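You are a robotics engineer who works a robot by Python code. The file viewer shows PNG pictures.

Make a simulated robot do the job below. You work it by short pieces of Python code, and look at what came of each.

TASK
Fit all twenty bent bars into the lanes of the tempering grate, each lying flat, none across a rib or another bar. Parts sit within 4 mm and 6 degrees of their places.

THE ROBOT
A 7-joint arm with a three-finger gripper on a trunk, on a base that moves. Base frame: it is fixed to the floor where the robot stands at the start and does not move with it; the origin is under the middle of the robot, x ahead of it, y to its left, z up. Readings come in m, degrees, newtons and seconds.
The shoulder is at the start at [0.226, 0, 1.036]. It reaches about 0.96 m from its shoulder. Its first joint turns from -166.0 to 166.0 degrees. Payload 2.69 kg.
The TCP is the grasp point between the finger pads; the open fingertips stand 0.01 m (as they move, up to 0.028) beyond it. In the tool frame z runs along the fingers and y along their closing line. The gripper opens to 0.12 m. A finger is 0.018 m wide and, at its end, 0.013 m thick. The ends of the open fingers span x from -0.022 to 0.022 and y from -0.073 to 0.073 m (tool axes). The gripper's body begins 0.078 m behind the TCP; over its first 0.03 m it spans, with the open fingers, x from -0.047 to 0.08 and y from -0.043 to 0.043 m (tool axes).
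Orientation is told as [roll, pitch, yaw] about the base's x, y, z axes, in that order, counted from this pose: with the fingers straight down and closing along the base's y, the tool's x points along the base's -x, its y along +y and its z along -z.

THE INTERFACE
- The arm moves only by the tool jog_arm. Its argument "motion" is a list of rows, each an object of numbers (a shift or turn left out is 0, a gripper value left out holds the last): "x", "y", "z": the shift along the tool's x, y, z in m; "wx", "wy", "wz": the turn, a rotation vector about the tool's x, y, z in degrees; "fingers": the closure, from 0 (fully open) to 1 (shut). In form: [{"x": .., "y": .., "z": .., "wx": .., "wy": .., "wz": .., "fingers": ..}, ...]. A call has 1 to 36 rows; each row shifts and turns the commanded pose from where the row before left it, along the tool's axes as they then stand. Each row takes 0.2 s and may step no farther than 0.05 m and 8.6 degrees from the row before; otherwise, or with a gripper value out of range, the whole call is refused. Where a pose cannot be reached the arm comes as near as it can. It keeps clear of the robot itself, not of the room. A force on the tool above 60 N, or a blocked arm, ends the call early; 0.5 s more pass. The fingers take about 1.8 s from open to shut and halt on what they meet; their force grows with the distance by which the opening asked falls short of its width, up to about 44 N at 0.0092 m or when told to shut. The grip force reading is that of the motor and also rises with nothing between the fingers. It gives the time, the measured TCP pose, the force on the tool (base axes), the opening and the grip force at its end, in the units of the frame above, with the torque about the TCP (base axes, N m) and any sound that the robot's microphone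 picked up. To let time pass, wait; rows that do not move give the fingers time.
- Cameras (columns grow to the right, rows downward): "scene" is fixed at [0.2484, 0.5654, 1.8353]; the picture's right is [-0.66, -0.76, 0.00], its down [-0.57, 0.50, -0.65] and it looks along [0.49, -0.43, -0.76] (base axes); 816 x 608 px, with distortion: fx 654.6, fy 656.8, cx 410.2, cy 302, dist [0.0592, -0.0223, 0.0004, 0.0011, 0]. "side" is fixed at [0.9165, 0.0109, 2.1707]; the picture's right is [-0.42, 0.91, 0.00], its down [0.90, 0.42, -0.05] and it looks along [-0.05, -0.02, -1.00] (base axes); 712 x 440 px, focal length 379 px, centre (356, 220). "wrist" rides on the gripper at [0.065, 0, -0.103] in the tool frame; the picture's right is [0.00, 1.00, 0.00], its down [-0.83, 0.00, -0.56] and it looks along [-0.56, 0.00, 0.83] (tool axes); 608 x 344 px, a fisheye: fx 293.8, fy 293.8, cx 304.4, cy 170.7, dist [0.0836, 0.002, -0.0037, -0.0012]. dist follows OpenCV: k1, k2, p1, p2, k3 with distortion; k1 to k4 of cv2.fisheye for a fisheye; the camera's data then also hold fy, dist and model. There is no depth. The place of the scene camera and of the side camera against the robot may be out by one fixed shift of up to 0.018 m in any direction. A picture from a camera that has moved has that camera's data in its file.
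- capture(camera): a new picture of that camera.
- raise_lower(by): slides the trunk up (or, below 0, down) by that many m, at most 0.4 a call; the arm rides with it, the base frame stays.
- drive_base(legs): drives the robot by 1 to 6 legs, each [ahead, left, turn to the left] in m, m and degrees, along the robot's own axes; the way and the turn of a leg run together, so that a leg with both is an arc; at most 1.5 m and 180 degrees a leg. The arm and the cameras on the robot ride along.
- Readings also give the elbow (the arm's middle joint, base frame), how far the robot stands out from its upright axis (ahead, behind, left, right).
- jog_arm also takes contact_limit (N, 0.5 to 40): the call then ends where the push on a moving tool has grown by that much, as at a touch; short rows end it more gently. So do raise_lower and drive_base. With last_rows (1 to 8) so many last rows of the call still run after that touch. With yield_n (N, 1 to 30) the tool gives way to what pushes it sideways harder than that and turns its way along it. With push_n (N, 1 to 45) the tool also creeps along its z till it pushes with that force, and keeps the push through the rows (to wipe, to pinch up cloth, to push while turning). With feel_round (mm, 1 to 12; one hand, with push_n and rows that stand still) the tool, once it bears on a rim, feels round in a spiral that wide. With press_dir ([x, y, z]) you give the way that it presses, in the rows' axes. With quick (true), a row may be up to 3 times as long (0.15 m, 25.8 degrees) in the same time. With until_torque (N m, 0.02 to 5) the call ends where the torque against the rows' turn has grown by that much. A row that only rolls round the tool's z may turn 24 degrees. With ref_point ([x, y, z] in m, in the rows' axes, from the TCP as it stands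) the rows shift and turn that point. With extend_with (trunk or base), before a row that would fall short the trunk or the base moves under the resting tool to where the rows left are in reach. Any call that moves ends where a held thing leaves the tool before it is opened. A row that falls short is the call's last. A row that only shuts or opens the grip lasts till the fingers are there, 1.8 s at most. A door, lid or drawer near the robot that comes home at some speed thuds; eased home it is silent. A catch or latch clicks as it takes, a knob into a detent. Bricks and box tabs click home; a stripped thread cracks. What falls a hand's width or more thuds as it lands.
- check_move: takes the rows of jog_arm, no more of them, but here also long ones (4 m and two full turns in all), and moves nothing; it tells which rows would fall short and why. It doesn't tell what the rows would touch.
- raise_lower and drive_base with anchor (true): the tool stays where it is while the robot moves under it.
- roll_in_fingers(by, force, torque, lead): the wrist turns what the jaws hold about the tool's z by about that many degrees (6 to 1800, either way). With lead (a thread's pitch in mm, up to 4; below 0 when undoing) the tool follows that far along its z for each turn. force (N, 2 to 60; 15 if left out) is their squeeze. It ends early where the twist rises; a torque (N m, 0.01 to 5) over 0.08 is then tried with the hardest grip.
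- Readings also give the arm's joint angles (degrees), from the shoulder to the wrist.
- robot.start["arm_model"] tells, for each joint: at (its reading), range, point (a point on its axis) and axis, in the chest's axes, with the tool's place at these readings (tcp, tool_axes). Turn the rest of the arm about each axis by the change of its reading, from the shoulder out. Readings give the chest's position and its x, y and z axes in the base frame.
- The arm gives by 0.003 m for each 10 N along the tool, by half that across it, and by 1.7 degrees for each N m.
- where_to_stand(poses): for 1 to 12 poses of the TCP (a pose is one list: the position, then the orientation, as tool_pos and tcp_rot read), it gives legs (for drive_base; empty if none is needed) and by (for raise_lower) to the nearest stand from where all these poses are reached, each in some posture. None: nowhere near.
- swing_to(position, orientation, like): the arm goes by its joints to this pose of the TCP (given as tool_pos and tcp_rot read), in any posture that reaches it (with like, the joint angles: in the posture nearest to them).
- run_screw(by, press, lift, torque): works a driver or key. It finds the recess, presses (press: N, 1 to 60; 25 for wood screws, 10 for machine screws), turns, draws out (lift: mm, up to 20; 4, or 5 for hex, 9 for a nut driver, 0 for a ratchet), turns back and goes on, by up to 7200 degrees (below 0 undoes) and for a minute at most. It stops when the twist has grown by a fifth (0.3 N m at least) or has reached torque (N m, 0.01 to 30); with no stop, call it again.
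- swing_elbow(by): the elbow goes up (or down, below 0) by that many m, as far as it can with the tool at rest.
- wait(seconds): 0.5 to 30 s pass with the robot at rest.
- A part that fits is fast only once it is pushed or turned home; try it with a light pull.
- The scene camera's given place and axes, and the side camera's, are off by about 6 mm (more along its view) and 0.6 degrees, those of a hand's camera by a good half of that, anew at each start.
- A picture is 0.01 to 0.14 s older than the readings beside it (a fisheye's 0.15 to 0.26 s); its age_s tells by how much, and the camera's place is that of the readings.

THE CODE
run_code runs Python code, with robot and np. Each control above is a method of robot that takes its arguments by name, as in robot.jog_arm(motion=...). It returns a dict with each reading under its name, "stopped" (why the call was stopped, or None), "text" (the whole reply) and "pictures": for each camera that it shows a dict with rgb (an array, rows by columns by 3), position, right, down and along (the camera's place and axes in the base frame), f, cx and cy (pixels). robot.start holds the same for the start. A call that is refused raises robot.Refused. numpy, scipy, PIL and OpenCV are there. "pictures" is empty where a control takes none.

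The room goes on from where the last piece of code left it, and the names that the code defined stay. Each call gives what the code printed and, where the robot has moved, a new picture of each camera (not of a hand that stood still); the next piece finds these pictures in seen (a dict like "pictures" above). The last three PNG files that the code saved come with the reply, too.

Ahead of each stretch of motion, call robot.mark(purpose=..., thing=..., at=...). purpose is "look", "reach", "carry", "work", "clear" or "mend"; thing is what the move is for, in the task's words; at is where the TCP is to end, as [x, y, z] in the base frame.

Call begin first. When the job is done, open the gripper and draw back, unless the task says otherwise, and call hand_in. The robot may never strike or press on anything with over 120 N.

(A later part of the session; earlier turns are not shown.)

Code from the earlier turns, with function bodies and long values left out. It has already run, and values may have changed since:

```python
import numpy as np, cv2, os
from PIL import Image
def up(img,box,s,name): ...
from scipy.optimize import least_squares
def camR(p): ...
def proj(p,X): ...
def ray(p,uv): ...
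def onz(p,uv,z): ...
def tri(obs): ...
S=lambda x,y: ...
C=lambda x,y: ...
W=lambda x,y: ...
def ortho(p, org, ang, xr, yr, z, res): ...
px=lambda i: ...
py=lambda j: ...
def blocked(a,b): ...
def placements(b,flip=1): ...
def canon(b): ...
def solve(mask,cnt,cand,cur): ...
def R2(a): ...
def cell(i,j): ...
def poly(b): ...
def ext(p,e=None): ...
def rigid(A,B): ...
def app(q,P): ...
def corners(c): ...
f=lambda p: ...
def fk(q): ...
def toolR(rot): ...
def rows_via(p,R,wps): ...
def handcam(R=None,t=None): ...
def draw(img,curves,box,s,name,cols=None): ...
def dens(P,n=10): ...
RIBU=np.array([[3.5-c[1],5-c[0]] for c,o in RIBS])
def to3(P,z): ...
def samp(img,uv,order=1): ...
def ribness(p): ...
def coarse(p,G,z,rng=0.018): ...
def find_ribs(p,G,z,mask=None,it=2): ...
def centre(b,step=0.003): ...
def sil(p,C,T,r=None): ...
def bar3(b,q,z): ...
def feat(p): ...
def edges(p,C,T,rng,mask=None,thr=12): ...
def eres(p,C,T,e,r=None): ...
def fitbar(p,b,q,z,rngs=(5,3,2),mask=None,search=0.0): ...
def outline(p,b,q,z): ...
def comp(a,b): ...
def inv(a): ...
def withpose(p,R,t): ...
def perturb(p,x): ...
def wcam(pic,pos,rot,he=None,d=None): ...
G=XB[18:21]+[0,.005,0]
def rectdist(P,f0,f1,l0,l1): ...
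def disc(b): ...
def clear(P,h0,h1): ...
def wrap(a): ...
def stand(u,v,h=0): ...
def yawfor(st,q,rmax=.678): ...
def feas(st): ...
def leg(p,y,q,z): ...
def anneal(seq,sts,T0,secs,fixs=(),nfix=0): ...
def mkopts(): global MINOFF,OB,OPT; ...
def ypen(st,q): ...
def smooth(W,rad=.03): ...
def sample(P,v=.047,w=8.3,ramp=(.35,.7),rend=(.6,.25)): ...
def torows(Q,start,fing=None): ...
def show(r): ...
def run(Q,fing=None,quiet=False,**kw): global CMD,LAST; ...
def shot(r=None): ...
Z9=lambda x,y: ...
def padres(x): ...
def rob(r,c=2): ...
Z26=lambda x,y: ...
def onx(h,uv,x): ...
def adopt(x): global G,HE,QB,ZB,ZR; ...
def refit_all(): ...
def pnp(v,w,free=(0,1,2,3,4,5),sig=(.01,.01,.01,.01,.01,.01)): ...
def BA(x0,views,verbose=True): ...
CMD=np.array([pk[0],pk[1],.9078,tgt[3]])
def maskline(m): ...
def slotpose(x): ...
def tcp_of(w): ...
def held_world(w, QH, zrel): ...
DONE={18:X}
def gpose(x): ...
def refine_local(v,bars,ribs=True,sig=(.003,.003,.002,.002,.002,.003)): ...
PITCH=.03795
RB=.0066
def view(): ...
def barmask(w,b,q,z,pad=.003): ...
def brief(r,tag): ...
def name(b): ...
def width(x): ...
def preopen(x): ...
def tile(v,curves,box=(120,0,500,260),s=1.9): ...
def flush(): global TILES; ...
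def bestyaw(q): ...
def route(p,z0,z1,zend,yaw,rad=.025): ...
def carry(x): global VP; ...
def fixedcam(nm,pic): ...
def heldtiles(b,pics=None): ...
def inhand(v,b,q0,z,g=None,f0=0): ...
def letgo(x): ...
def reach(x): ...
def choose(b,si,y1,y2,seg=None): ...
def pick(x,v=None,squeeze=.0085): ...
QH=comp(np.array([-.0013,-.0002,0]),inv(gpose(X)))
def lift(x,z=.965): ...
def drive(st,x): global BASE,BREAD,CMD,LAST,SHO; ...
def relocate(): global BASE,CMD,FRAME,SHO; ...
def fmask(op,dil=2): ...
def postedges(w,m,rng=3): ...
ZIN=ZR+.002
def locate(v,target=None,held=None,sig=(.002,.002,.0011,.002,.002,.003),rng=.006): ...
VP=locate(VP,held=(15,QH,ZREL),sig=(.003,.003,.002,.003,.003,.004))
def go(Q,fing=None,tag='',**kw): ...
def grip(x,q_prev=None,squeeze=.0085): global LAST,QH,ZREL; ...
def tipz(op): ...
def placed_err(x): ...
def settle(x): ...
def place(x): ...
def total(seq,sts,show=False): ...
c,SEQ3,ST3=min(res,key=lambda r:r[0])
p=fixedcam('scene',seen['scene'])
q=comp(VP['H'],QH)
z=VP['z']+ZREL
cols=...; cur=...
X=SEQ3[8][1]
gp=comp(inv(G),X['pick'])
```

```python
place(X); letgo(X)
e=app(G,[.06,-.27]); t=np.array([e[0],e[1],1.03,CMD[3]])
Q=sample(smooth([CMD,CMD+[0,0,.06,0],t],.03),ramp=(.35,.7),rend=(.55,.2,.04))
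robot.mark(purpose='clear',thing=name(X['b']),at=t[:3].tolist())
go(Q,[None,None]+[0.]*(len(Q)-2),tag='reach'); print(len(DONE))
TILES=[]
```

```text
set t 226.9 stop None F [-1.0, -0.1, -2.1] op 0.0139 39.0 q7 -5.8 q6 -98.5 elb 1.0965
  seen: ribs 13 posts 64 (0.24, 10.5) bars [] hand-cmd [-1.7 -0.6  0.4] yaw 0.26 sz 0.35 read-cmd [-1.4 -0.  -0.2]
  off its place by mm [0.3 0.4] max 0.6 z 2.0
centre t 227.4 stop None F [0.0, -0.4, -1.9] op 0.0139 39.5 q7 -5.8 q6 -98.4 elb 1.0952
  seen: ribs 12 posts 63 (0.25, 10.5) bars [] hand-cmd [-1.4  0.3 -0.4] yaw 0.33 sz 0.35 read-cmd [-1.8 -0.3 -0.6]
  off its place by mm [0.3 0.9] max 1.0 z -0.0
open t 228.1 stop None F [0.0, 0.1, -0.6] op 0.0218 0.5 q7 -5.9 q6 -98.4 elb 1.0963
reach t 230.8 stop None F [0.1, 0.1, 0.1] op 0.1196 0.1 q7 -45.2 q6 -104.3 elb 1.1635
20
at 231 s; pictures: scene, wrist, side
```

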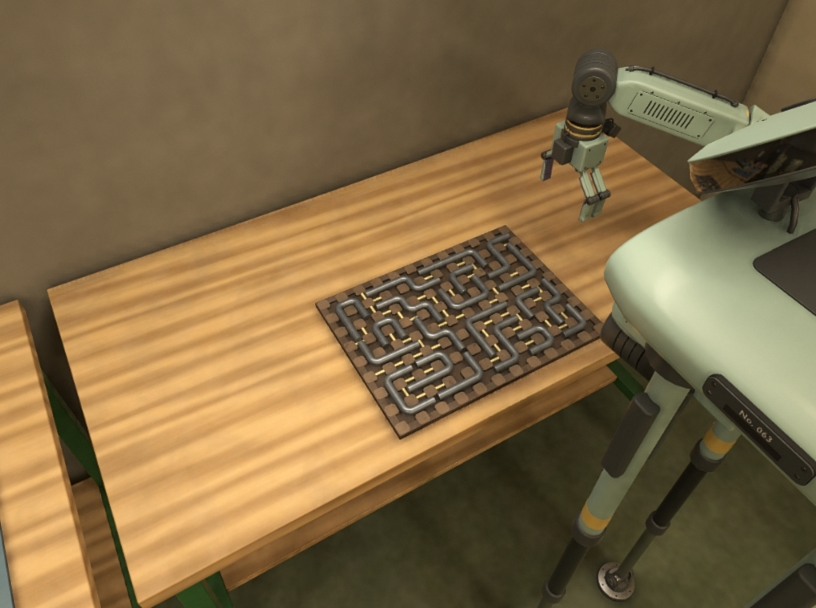

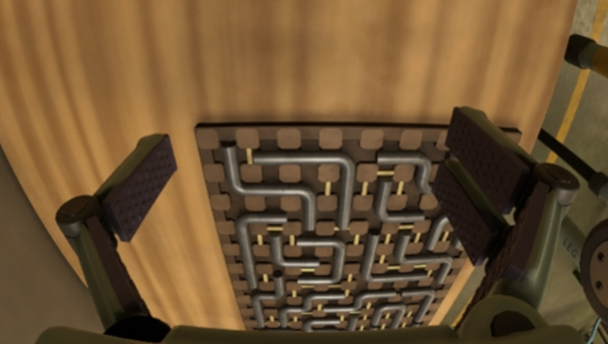

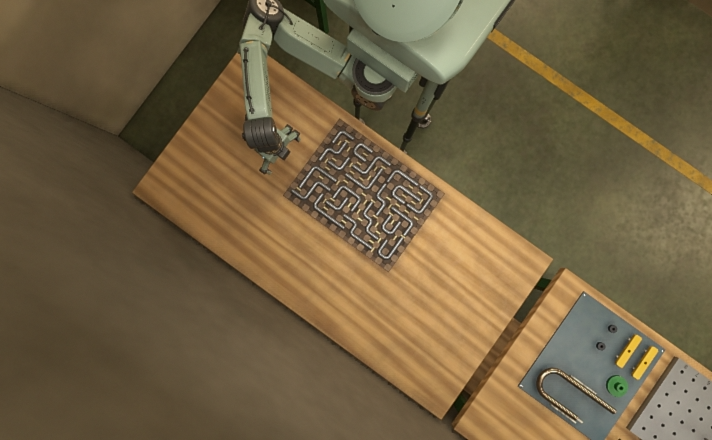

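```python
def avg(nm,n=4):
    ps=[robot.capture(camera=nm)['pictures'][nm] for _ in range(n)]; p=dict(ps[0]); p['rgb']=np.mean([q['rgb'] for q in ps],0).round().astype(np.uint8); return p
ps=fixedcam('scene',avg('scene')); pd=fixedcam('side',avg('side'))
v=view(); v['pic']=avg('wrist'); v=locate(v,sig=(.003,.003,.002,.003,.003,.004)); pw=v['w']
for nm,p in(('scene',ps),('side',pd)):
    o=find_ribs(p,G,ZR); ks=list(o); print(nm,len(o),np.median(onz(p,[o[k] for k in ks],ZR)[:,:2]-app(G,RIBU[ks]*PITCH),0)*1e3)
def cf(p):
    a=p['rgb'].astype(float); p['feat']=150*(1-1.3*a[...,2]/(a[...,0]+8))
for p in(ps,pd,pw): cf(p)
rows=[]
for b,x in DONE.items():
    s=comp(G,slotpose(x)); c,t=centre(b); cm=c.mean(0)
    def geo(y):
        P=app(s,(c-cm)@R2(y[2]).T+cm)+y[:2]; z=ZIN+y[3]+(c-cm)@y[4:6]
        return np.column_stack([P,z]),to3(t@R2(s[2]+y[2]).T,0)
    y=np.zeros(9)
    for rg in(2.5,2,1.5):
        Es=[edges(p,*geo(y),rg,v['mask'] if p is pw else None) for p in(ps,pd,pw)]
        y=least_squares(lambda y:np.concatenate([rob(eres(p,*geo(y),e,RB+y[6+k])/.4)*.4 for k,(p,e) in enumerate(zip((ps,pd,pw),Es))]+[y/[.01,.01,.1,.01,.1,.1,.001,.001,.001]]),y,x_scale=1e-3).x
    z=geo(y)[0][:,2]-ZR; print('bar %2d  off %4.1f mm  turn %5.2f deg  axis over post tops %4.1f..%4.1f mm'%(b,np.hypot(y[0],y[1])*1e3,np.degrees(y[2]),z.min()*1e3,z.max()*1e3),[int(e[2].sum()) for e in Es])
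draw(ps['rgb'],[c for b,x in DONE.items() for c in outline(ps,b,comp(G,slotpose(x)),ZIN)],(310,220,615,445),5.5,'a.png')
Image.fromarray(ortho(pd,G,np.degrees(G[2]),(-.18,.18),(-.24,.24),ZIN,.0004)).save('b.png')
draw(pw['rgb'],[],(185,115,530,335),4.5,'c.png')
```

```text
seen: ribs 22 posts 0  bars [] hand-cmd [ 0.3  0.2 -0.1] yaw 0.19 sz 0.56 read-cmd [-1.2 -1.8  0.1]
scene 41 [-0.1922 -0.0285]
side 30 [ 0.0145 -0.0472]
bar 18  off  1.0 mm  turn  0.24 deg  axis over post tops  4.2.. 4.6 mm [67, 72, 1]
bar 13  off  1.0 mm  turn  0.68 deg  axis over post tops  3.7.. 4.9 mm [90, 92, 49]
bar 11  off  1.1 mm  turn  0.08 deg  axis over post tops  3.2.. 4.3 mm [65, 70, 51]
bar 15  off  1.3 mm  turn -0.25 deg  axis over post tops  4.0.. 4.6 mm [114, 118, 88]
bar  3  off  0.5 mm  turn  0.06 deg  axis over post tops  3.0.. 5.0 mm [113, 118, 0]
bar 19  off  1.5 mm  turn -0.25 deg  axis over post tops  3.9.. 4.2 mm [95, 98, 66]
bar 17  off  0.9 mm  turn -0.46 deg  axis over post tops  3.2.. 4.4 mm [112, 117, 87]
bar 20  off  1.3 mm  turn -1.12 deg  axis over post tops  3.9.. 4.3 mm [84, 94, 30]
bar 16  off  0.8 mm  turn -0.50 deg  axis over post tops  3.7.. 4.8 mm [94, 98, 6]
bar  1  off  1.2 mm  turn  0.10 deg  axis over post tops  2.6.. 3.3 mm [117, 118, 85]
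bar  2  off  1.3 mm  turn -0.21 deg  axis over post tops  2.8.. 4.4 mm [121, 122, 90]
bar 14  off  0.4 mm  turn  0.35 deg  axis over post tops  3.6.. 3.7 mm [122, 124, 82]
bar  8  off  2.0 mm  turn  0.53 deg  axis over post tops  3.1.. 5.1 mm [106, 119, 0]
bar  4  off  0.3 mm  turn -0.18 deg  axis over post tops  3.1.. 4.6 mm [89, 94, 55]
bar 12  off  0.7 mm  turn -0.01 deg  axis over post tops  3.5.. 5.0 mm [115, 120, 52]
bar  9  off  0.9 mm  turn -0.37 deg  axis over post tops  1.9.. 3.7 mm [65, 71, 48]
bar 10  off  1.3 mm  turn  0.08 deg  axis over post tops  4.0.. 4.8 mm [108, 122, 102]
bar  7  off  1.0 mm  turn -0.18 deg  axis over post tops  3.5.. 4.0 mm [113, 113, 69]
bar  5  off  1.5 mm  turn -0.29 deg  axis over post tops  3.9.. 4.8 mm [87, 92, 0]
bar  6  off  0.5 mm  turn  0.83 deg  axis over post tops  3.0.. 4.7 mm [113, 118, 83]
at 231 s; pictures: a.png, b.png, c.png
```

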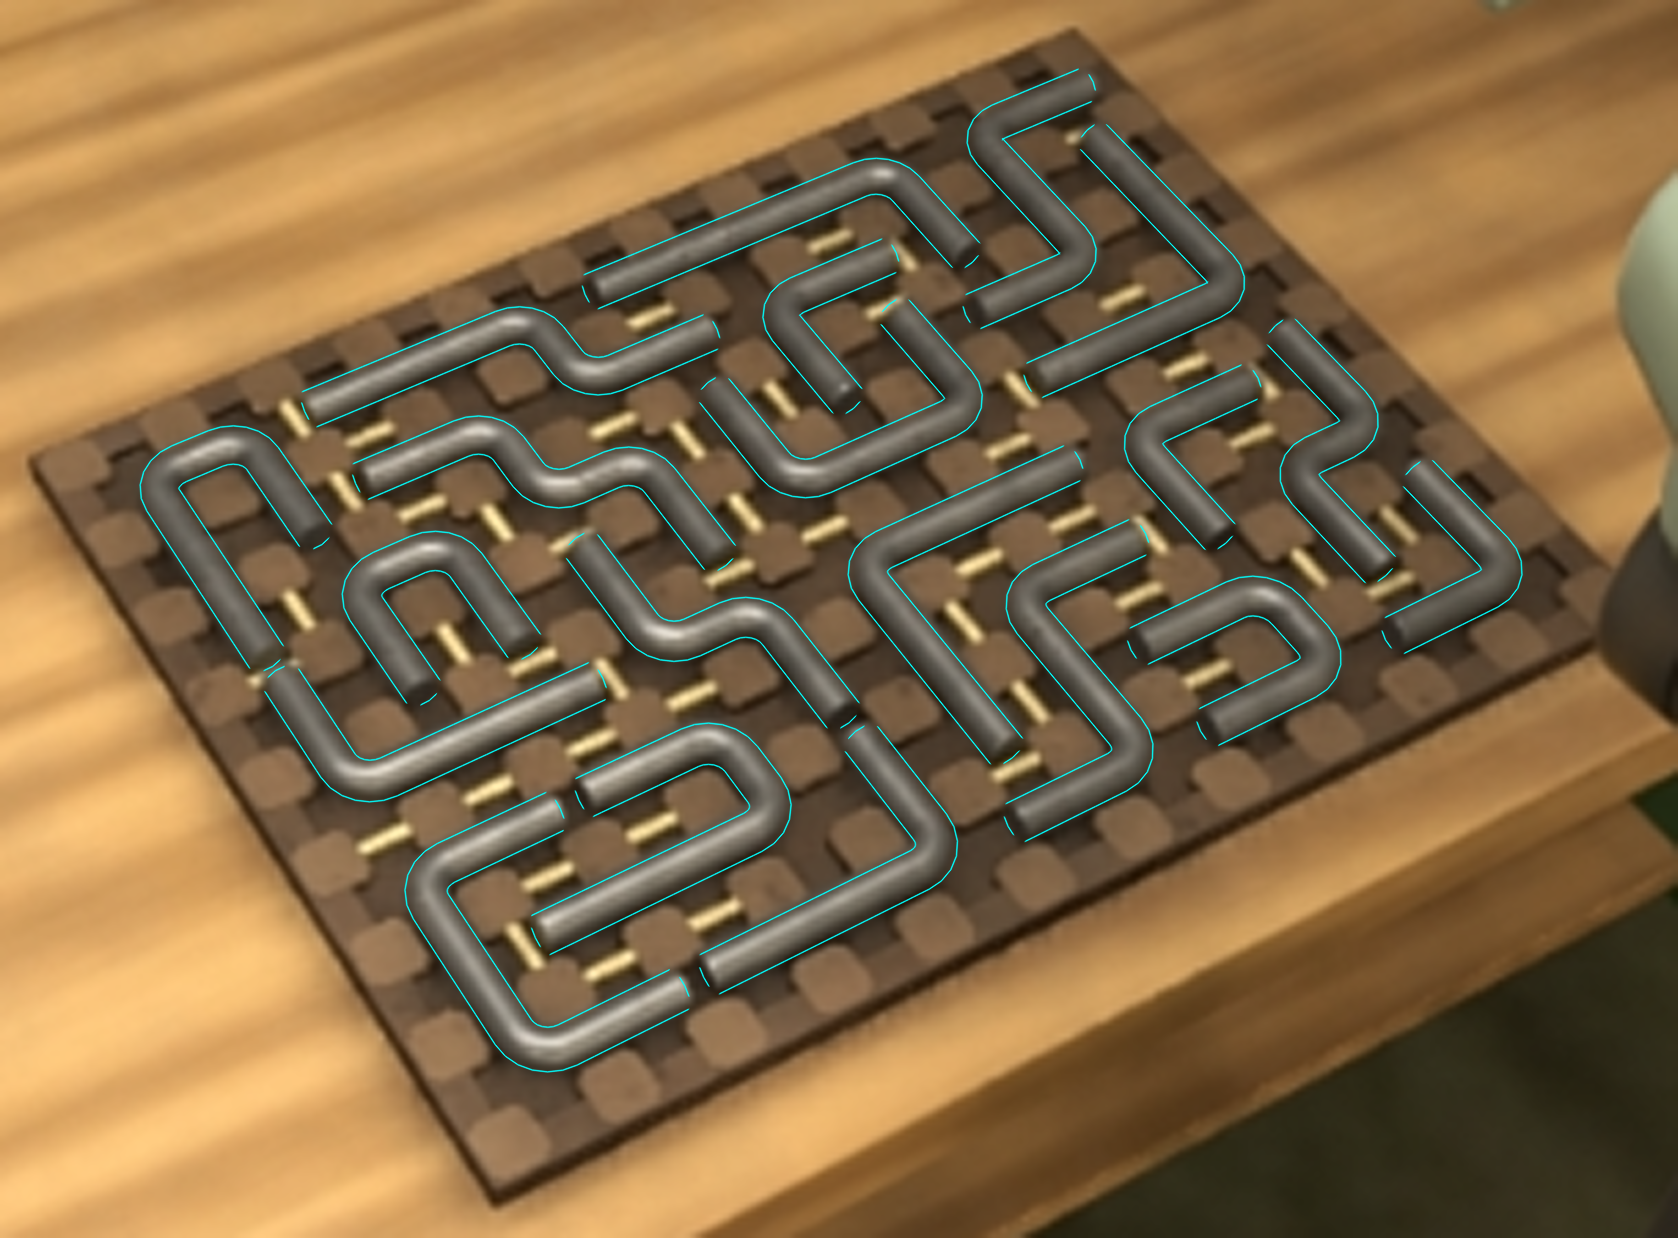

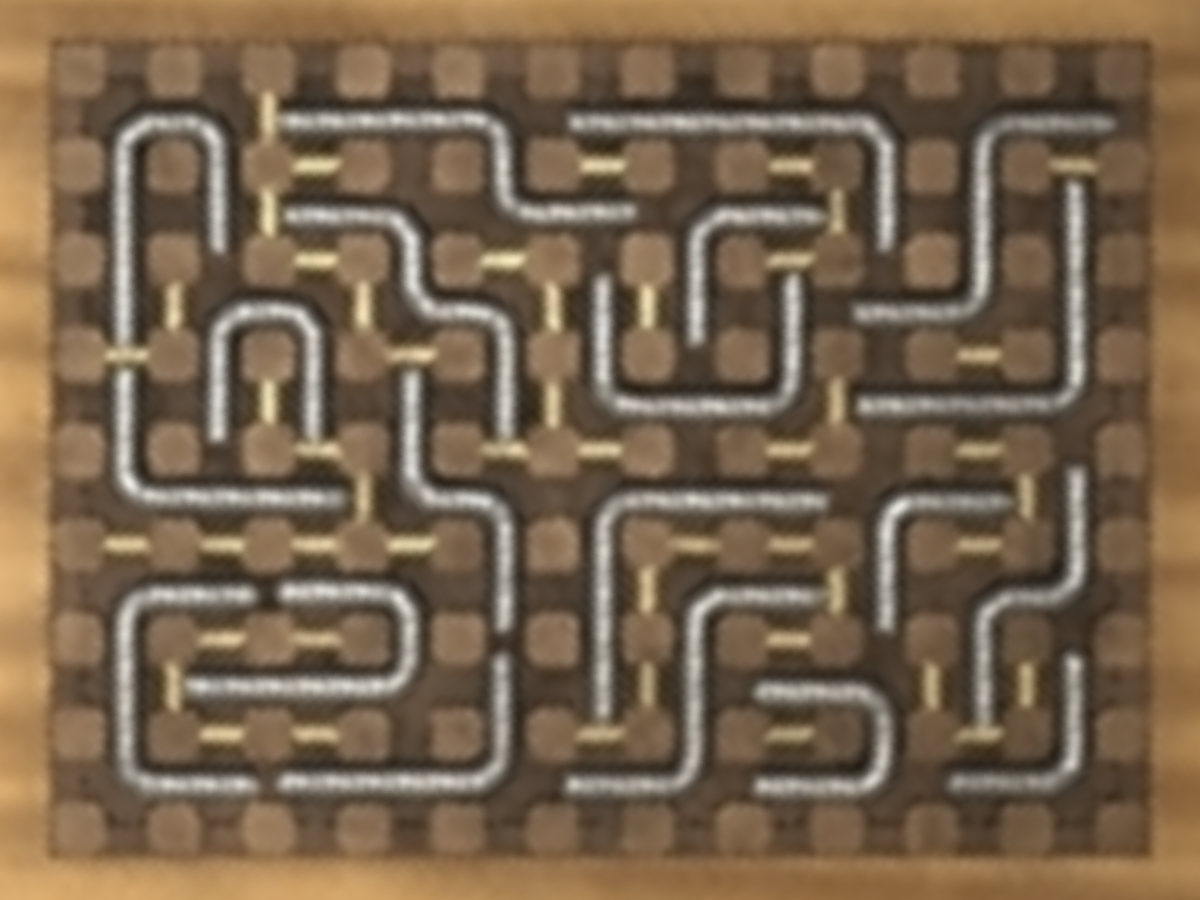

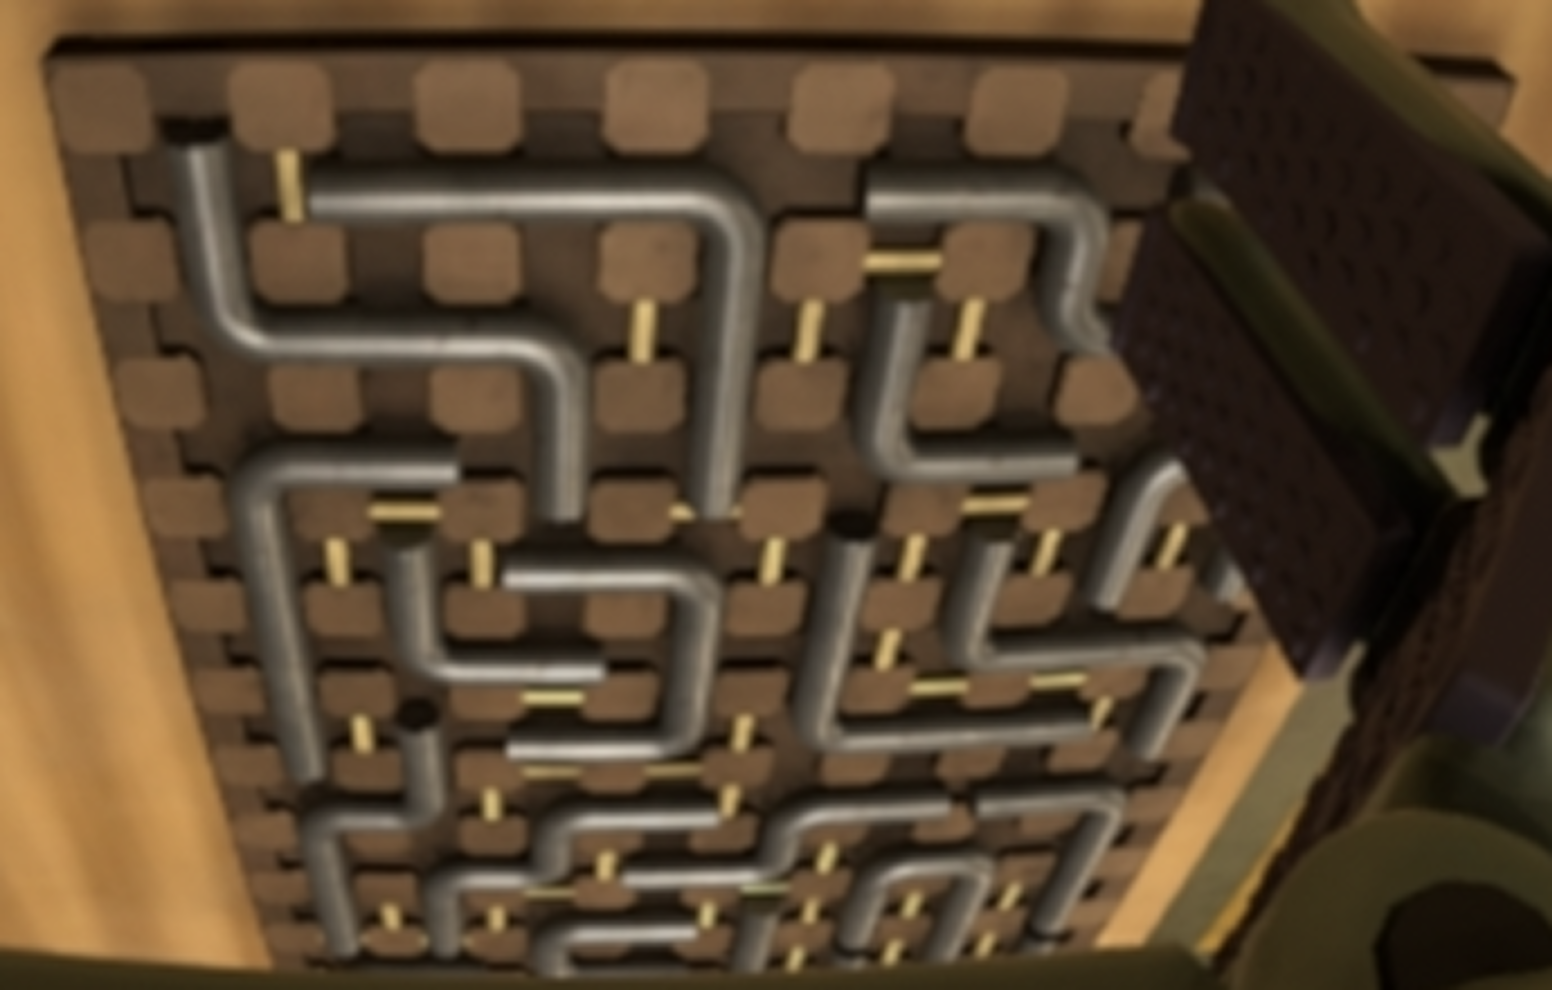

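Request:
hand_in()

```text
Handed in.
```

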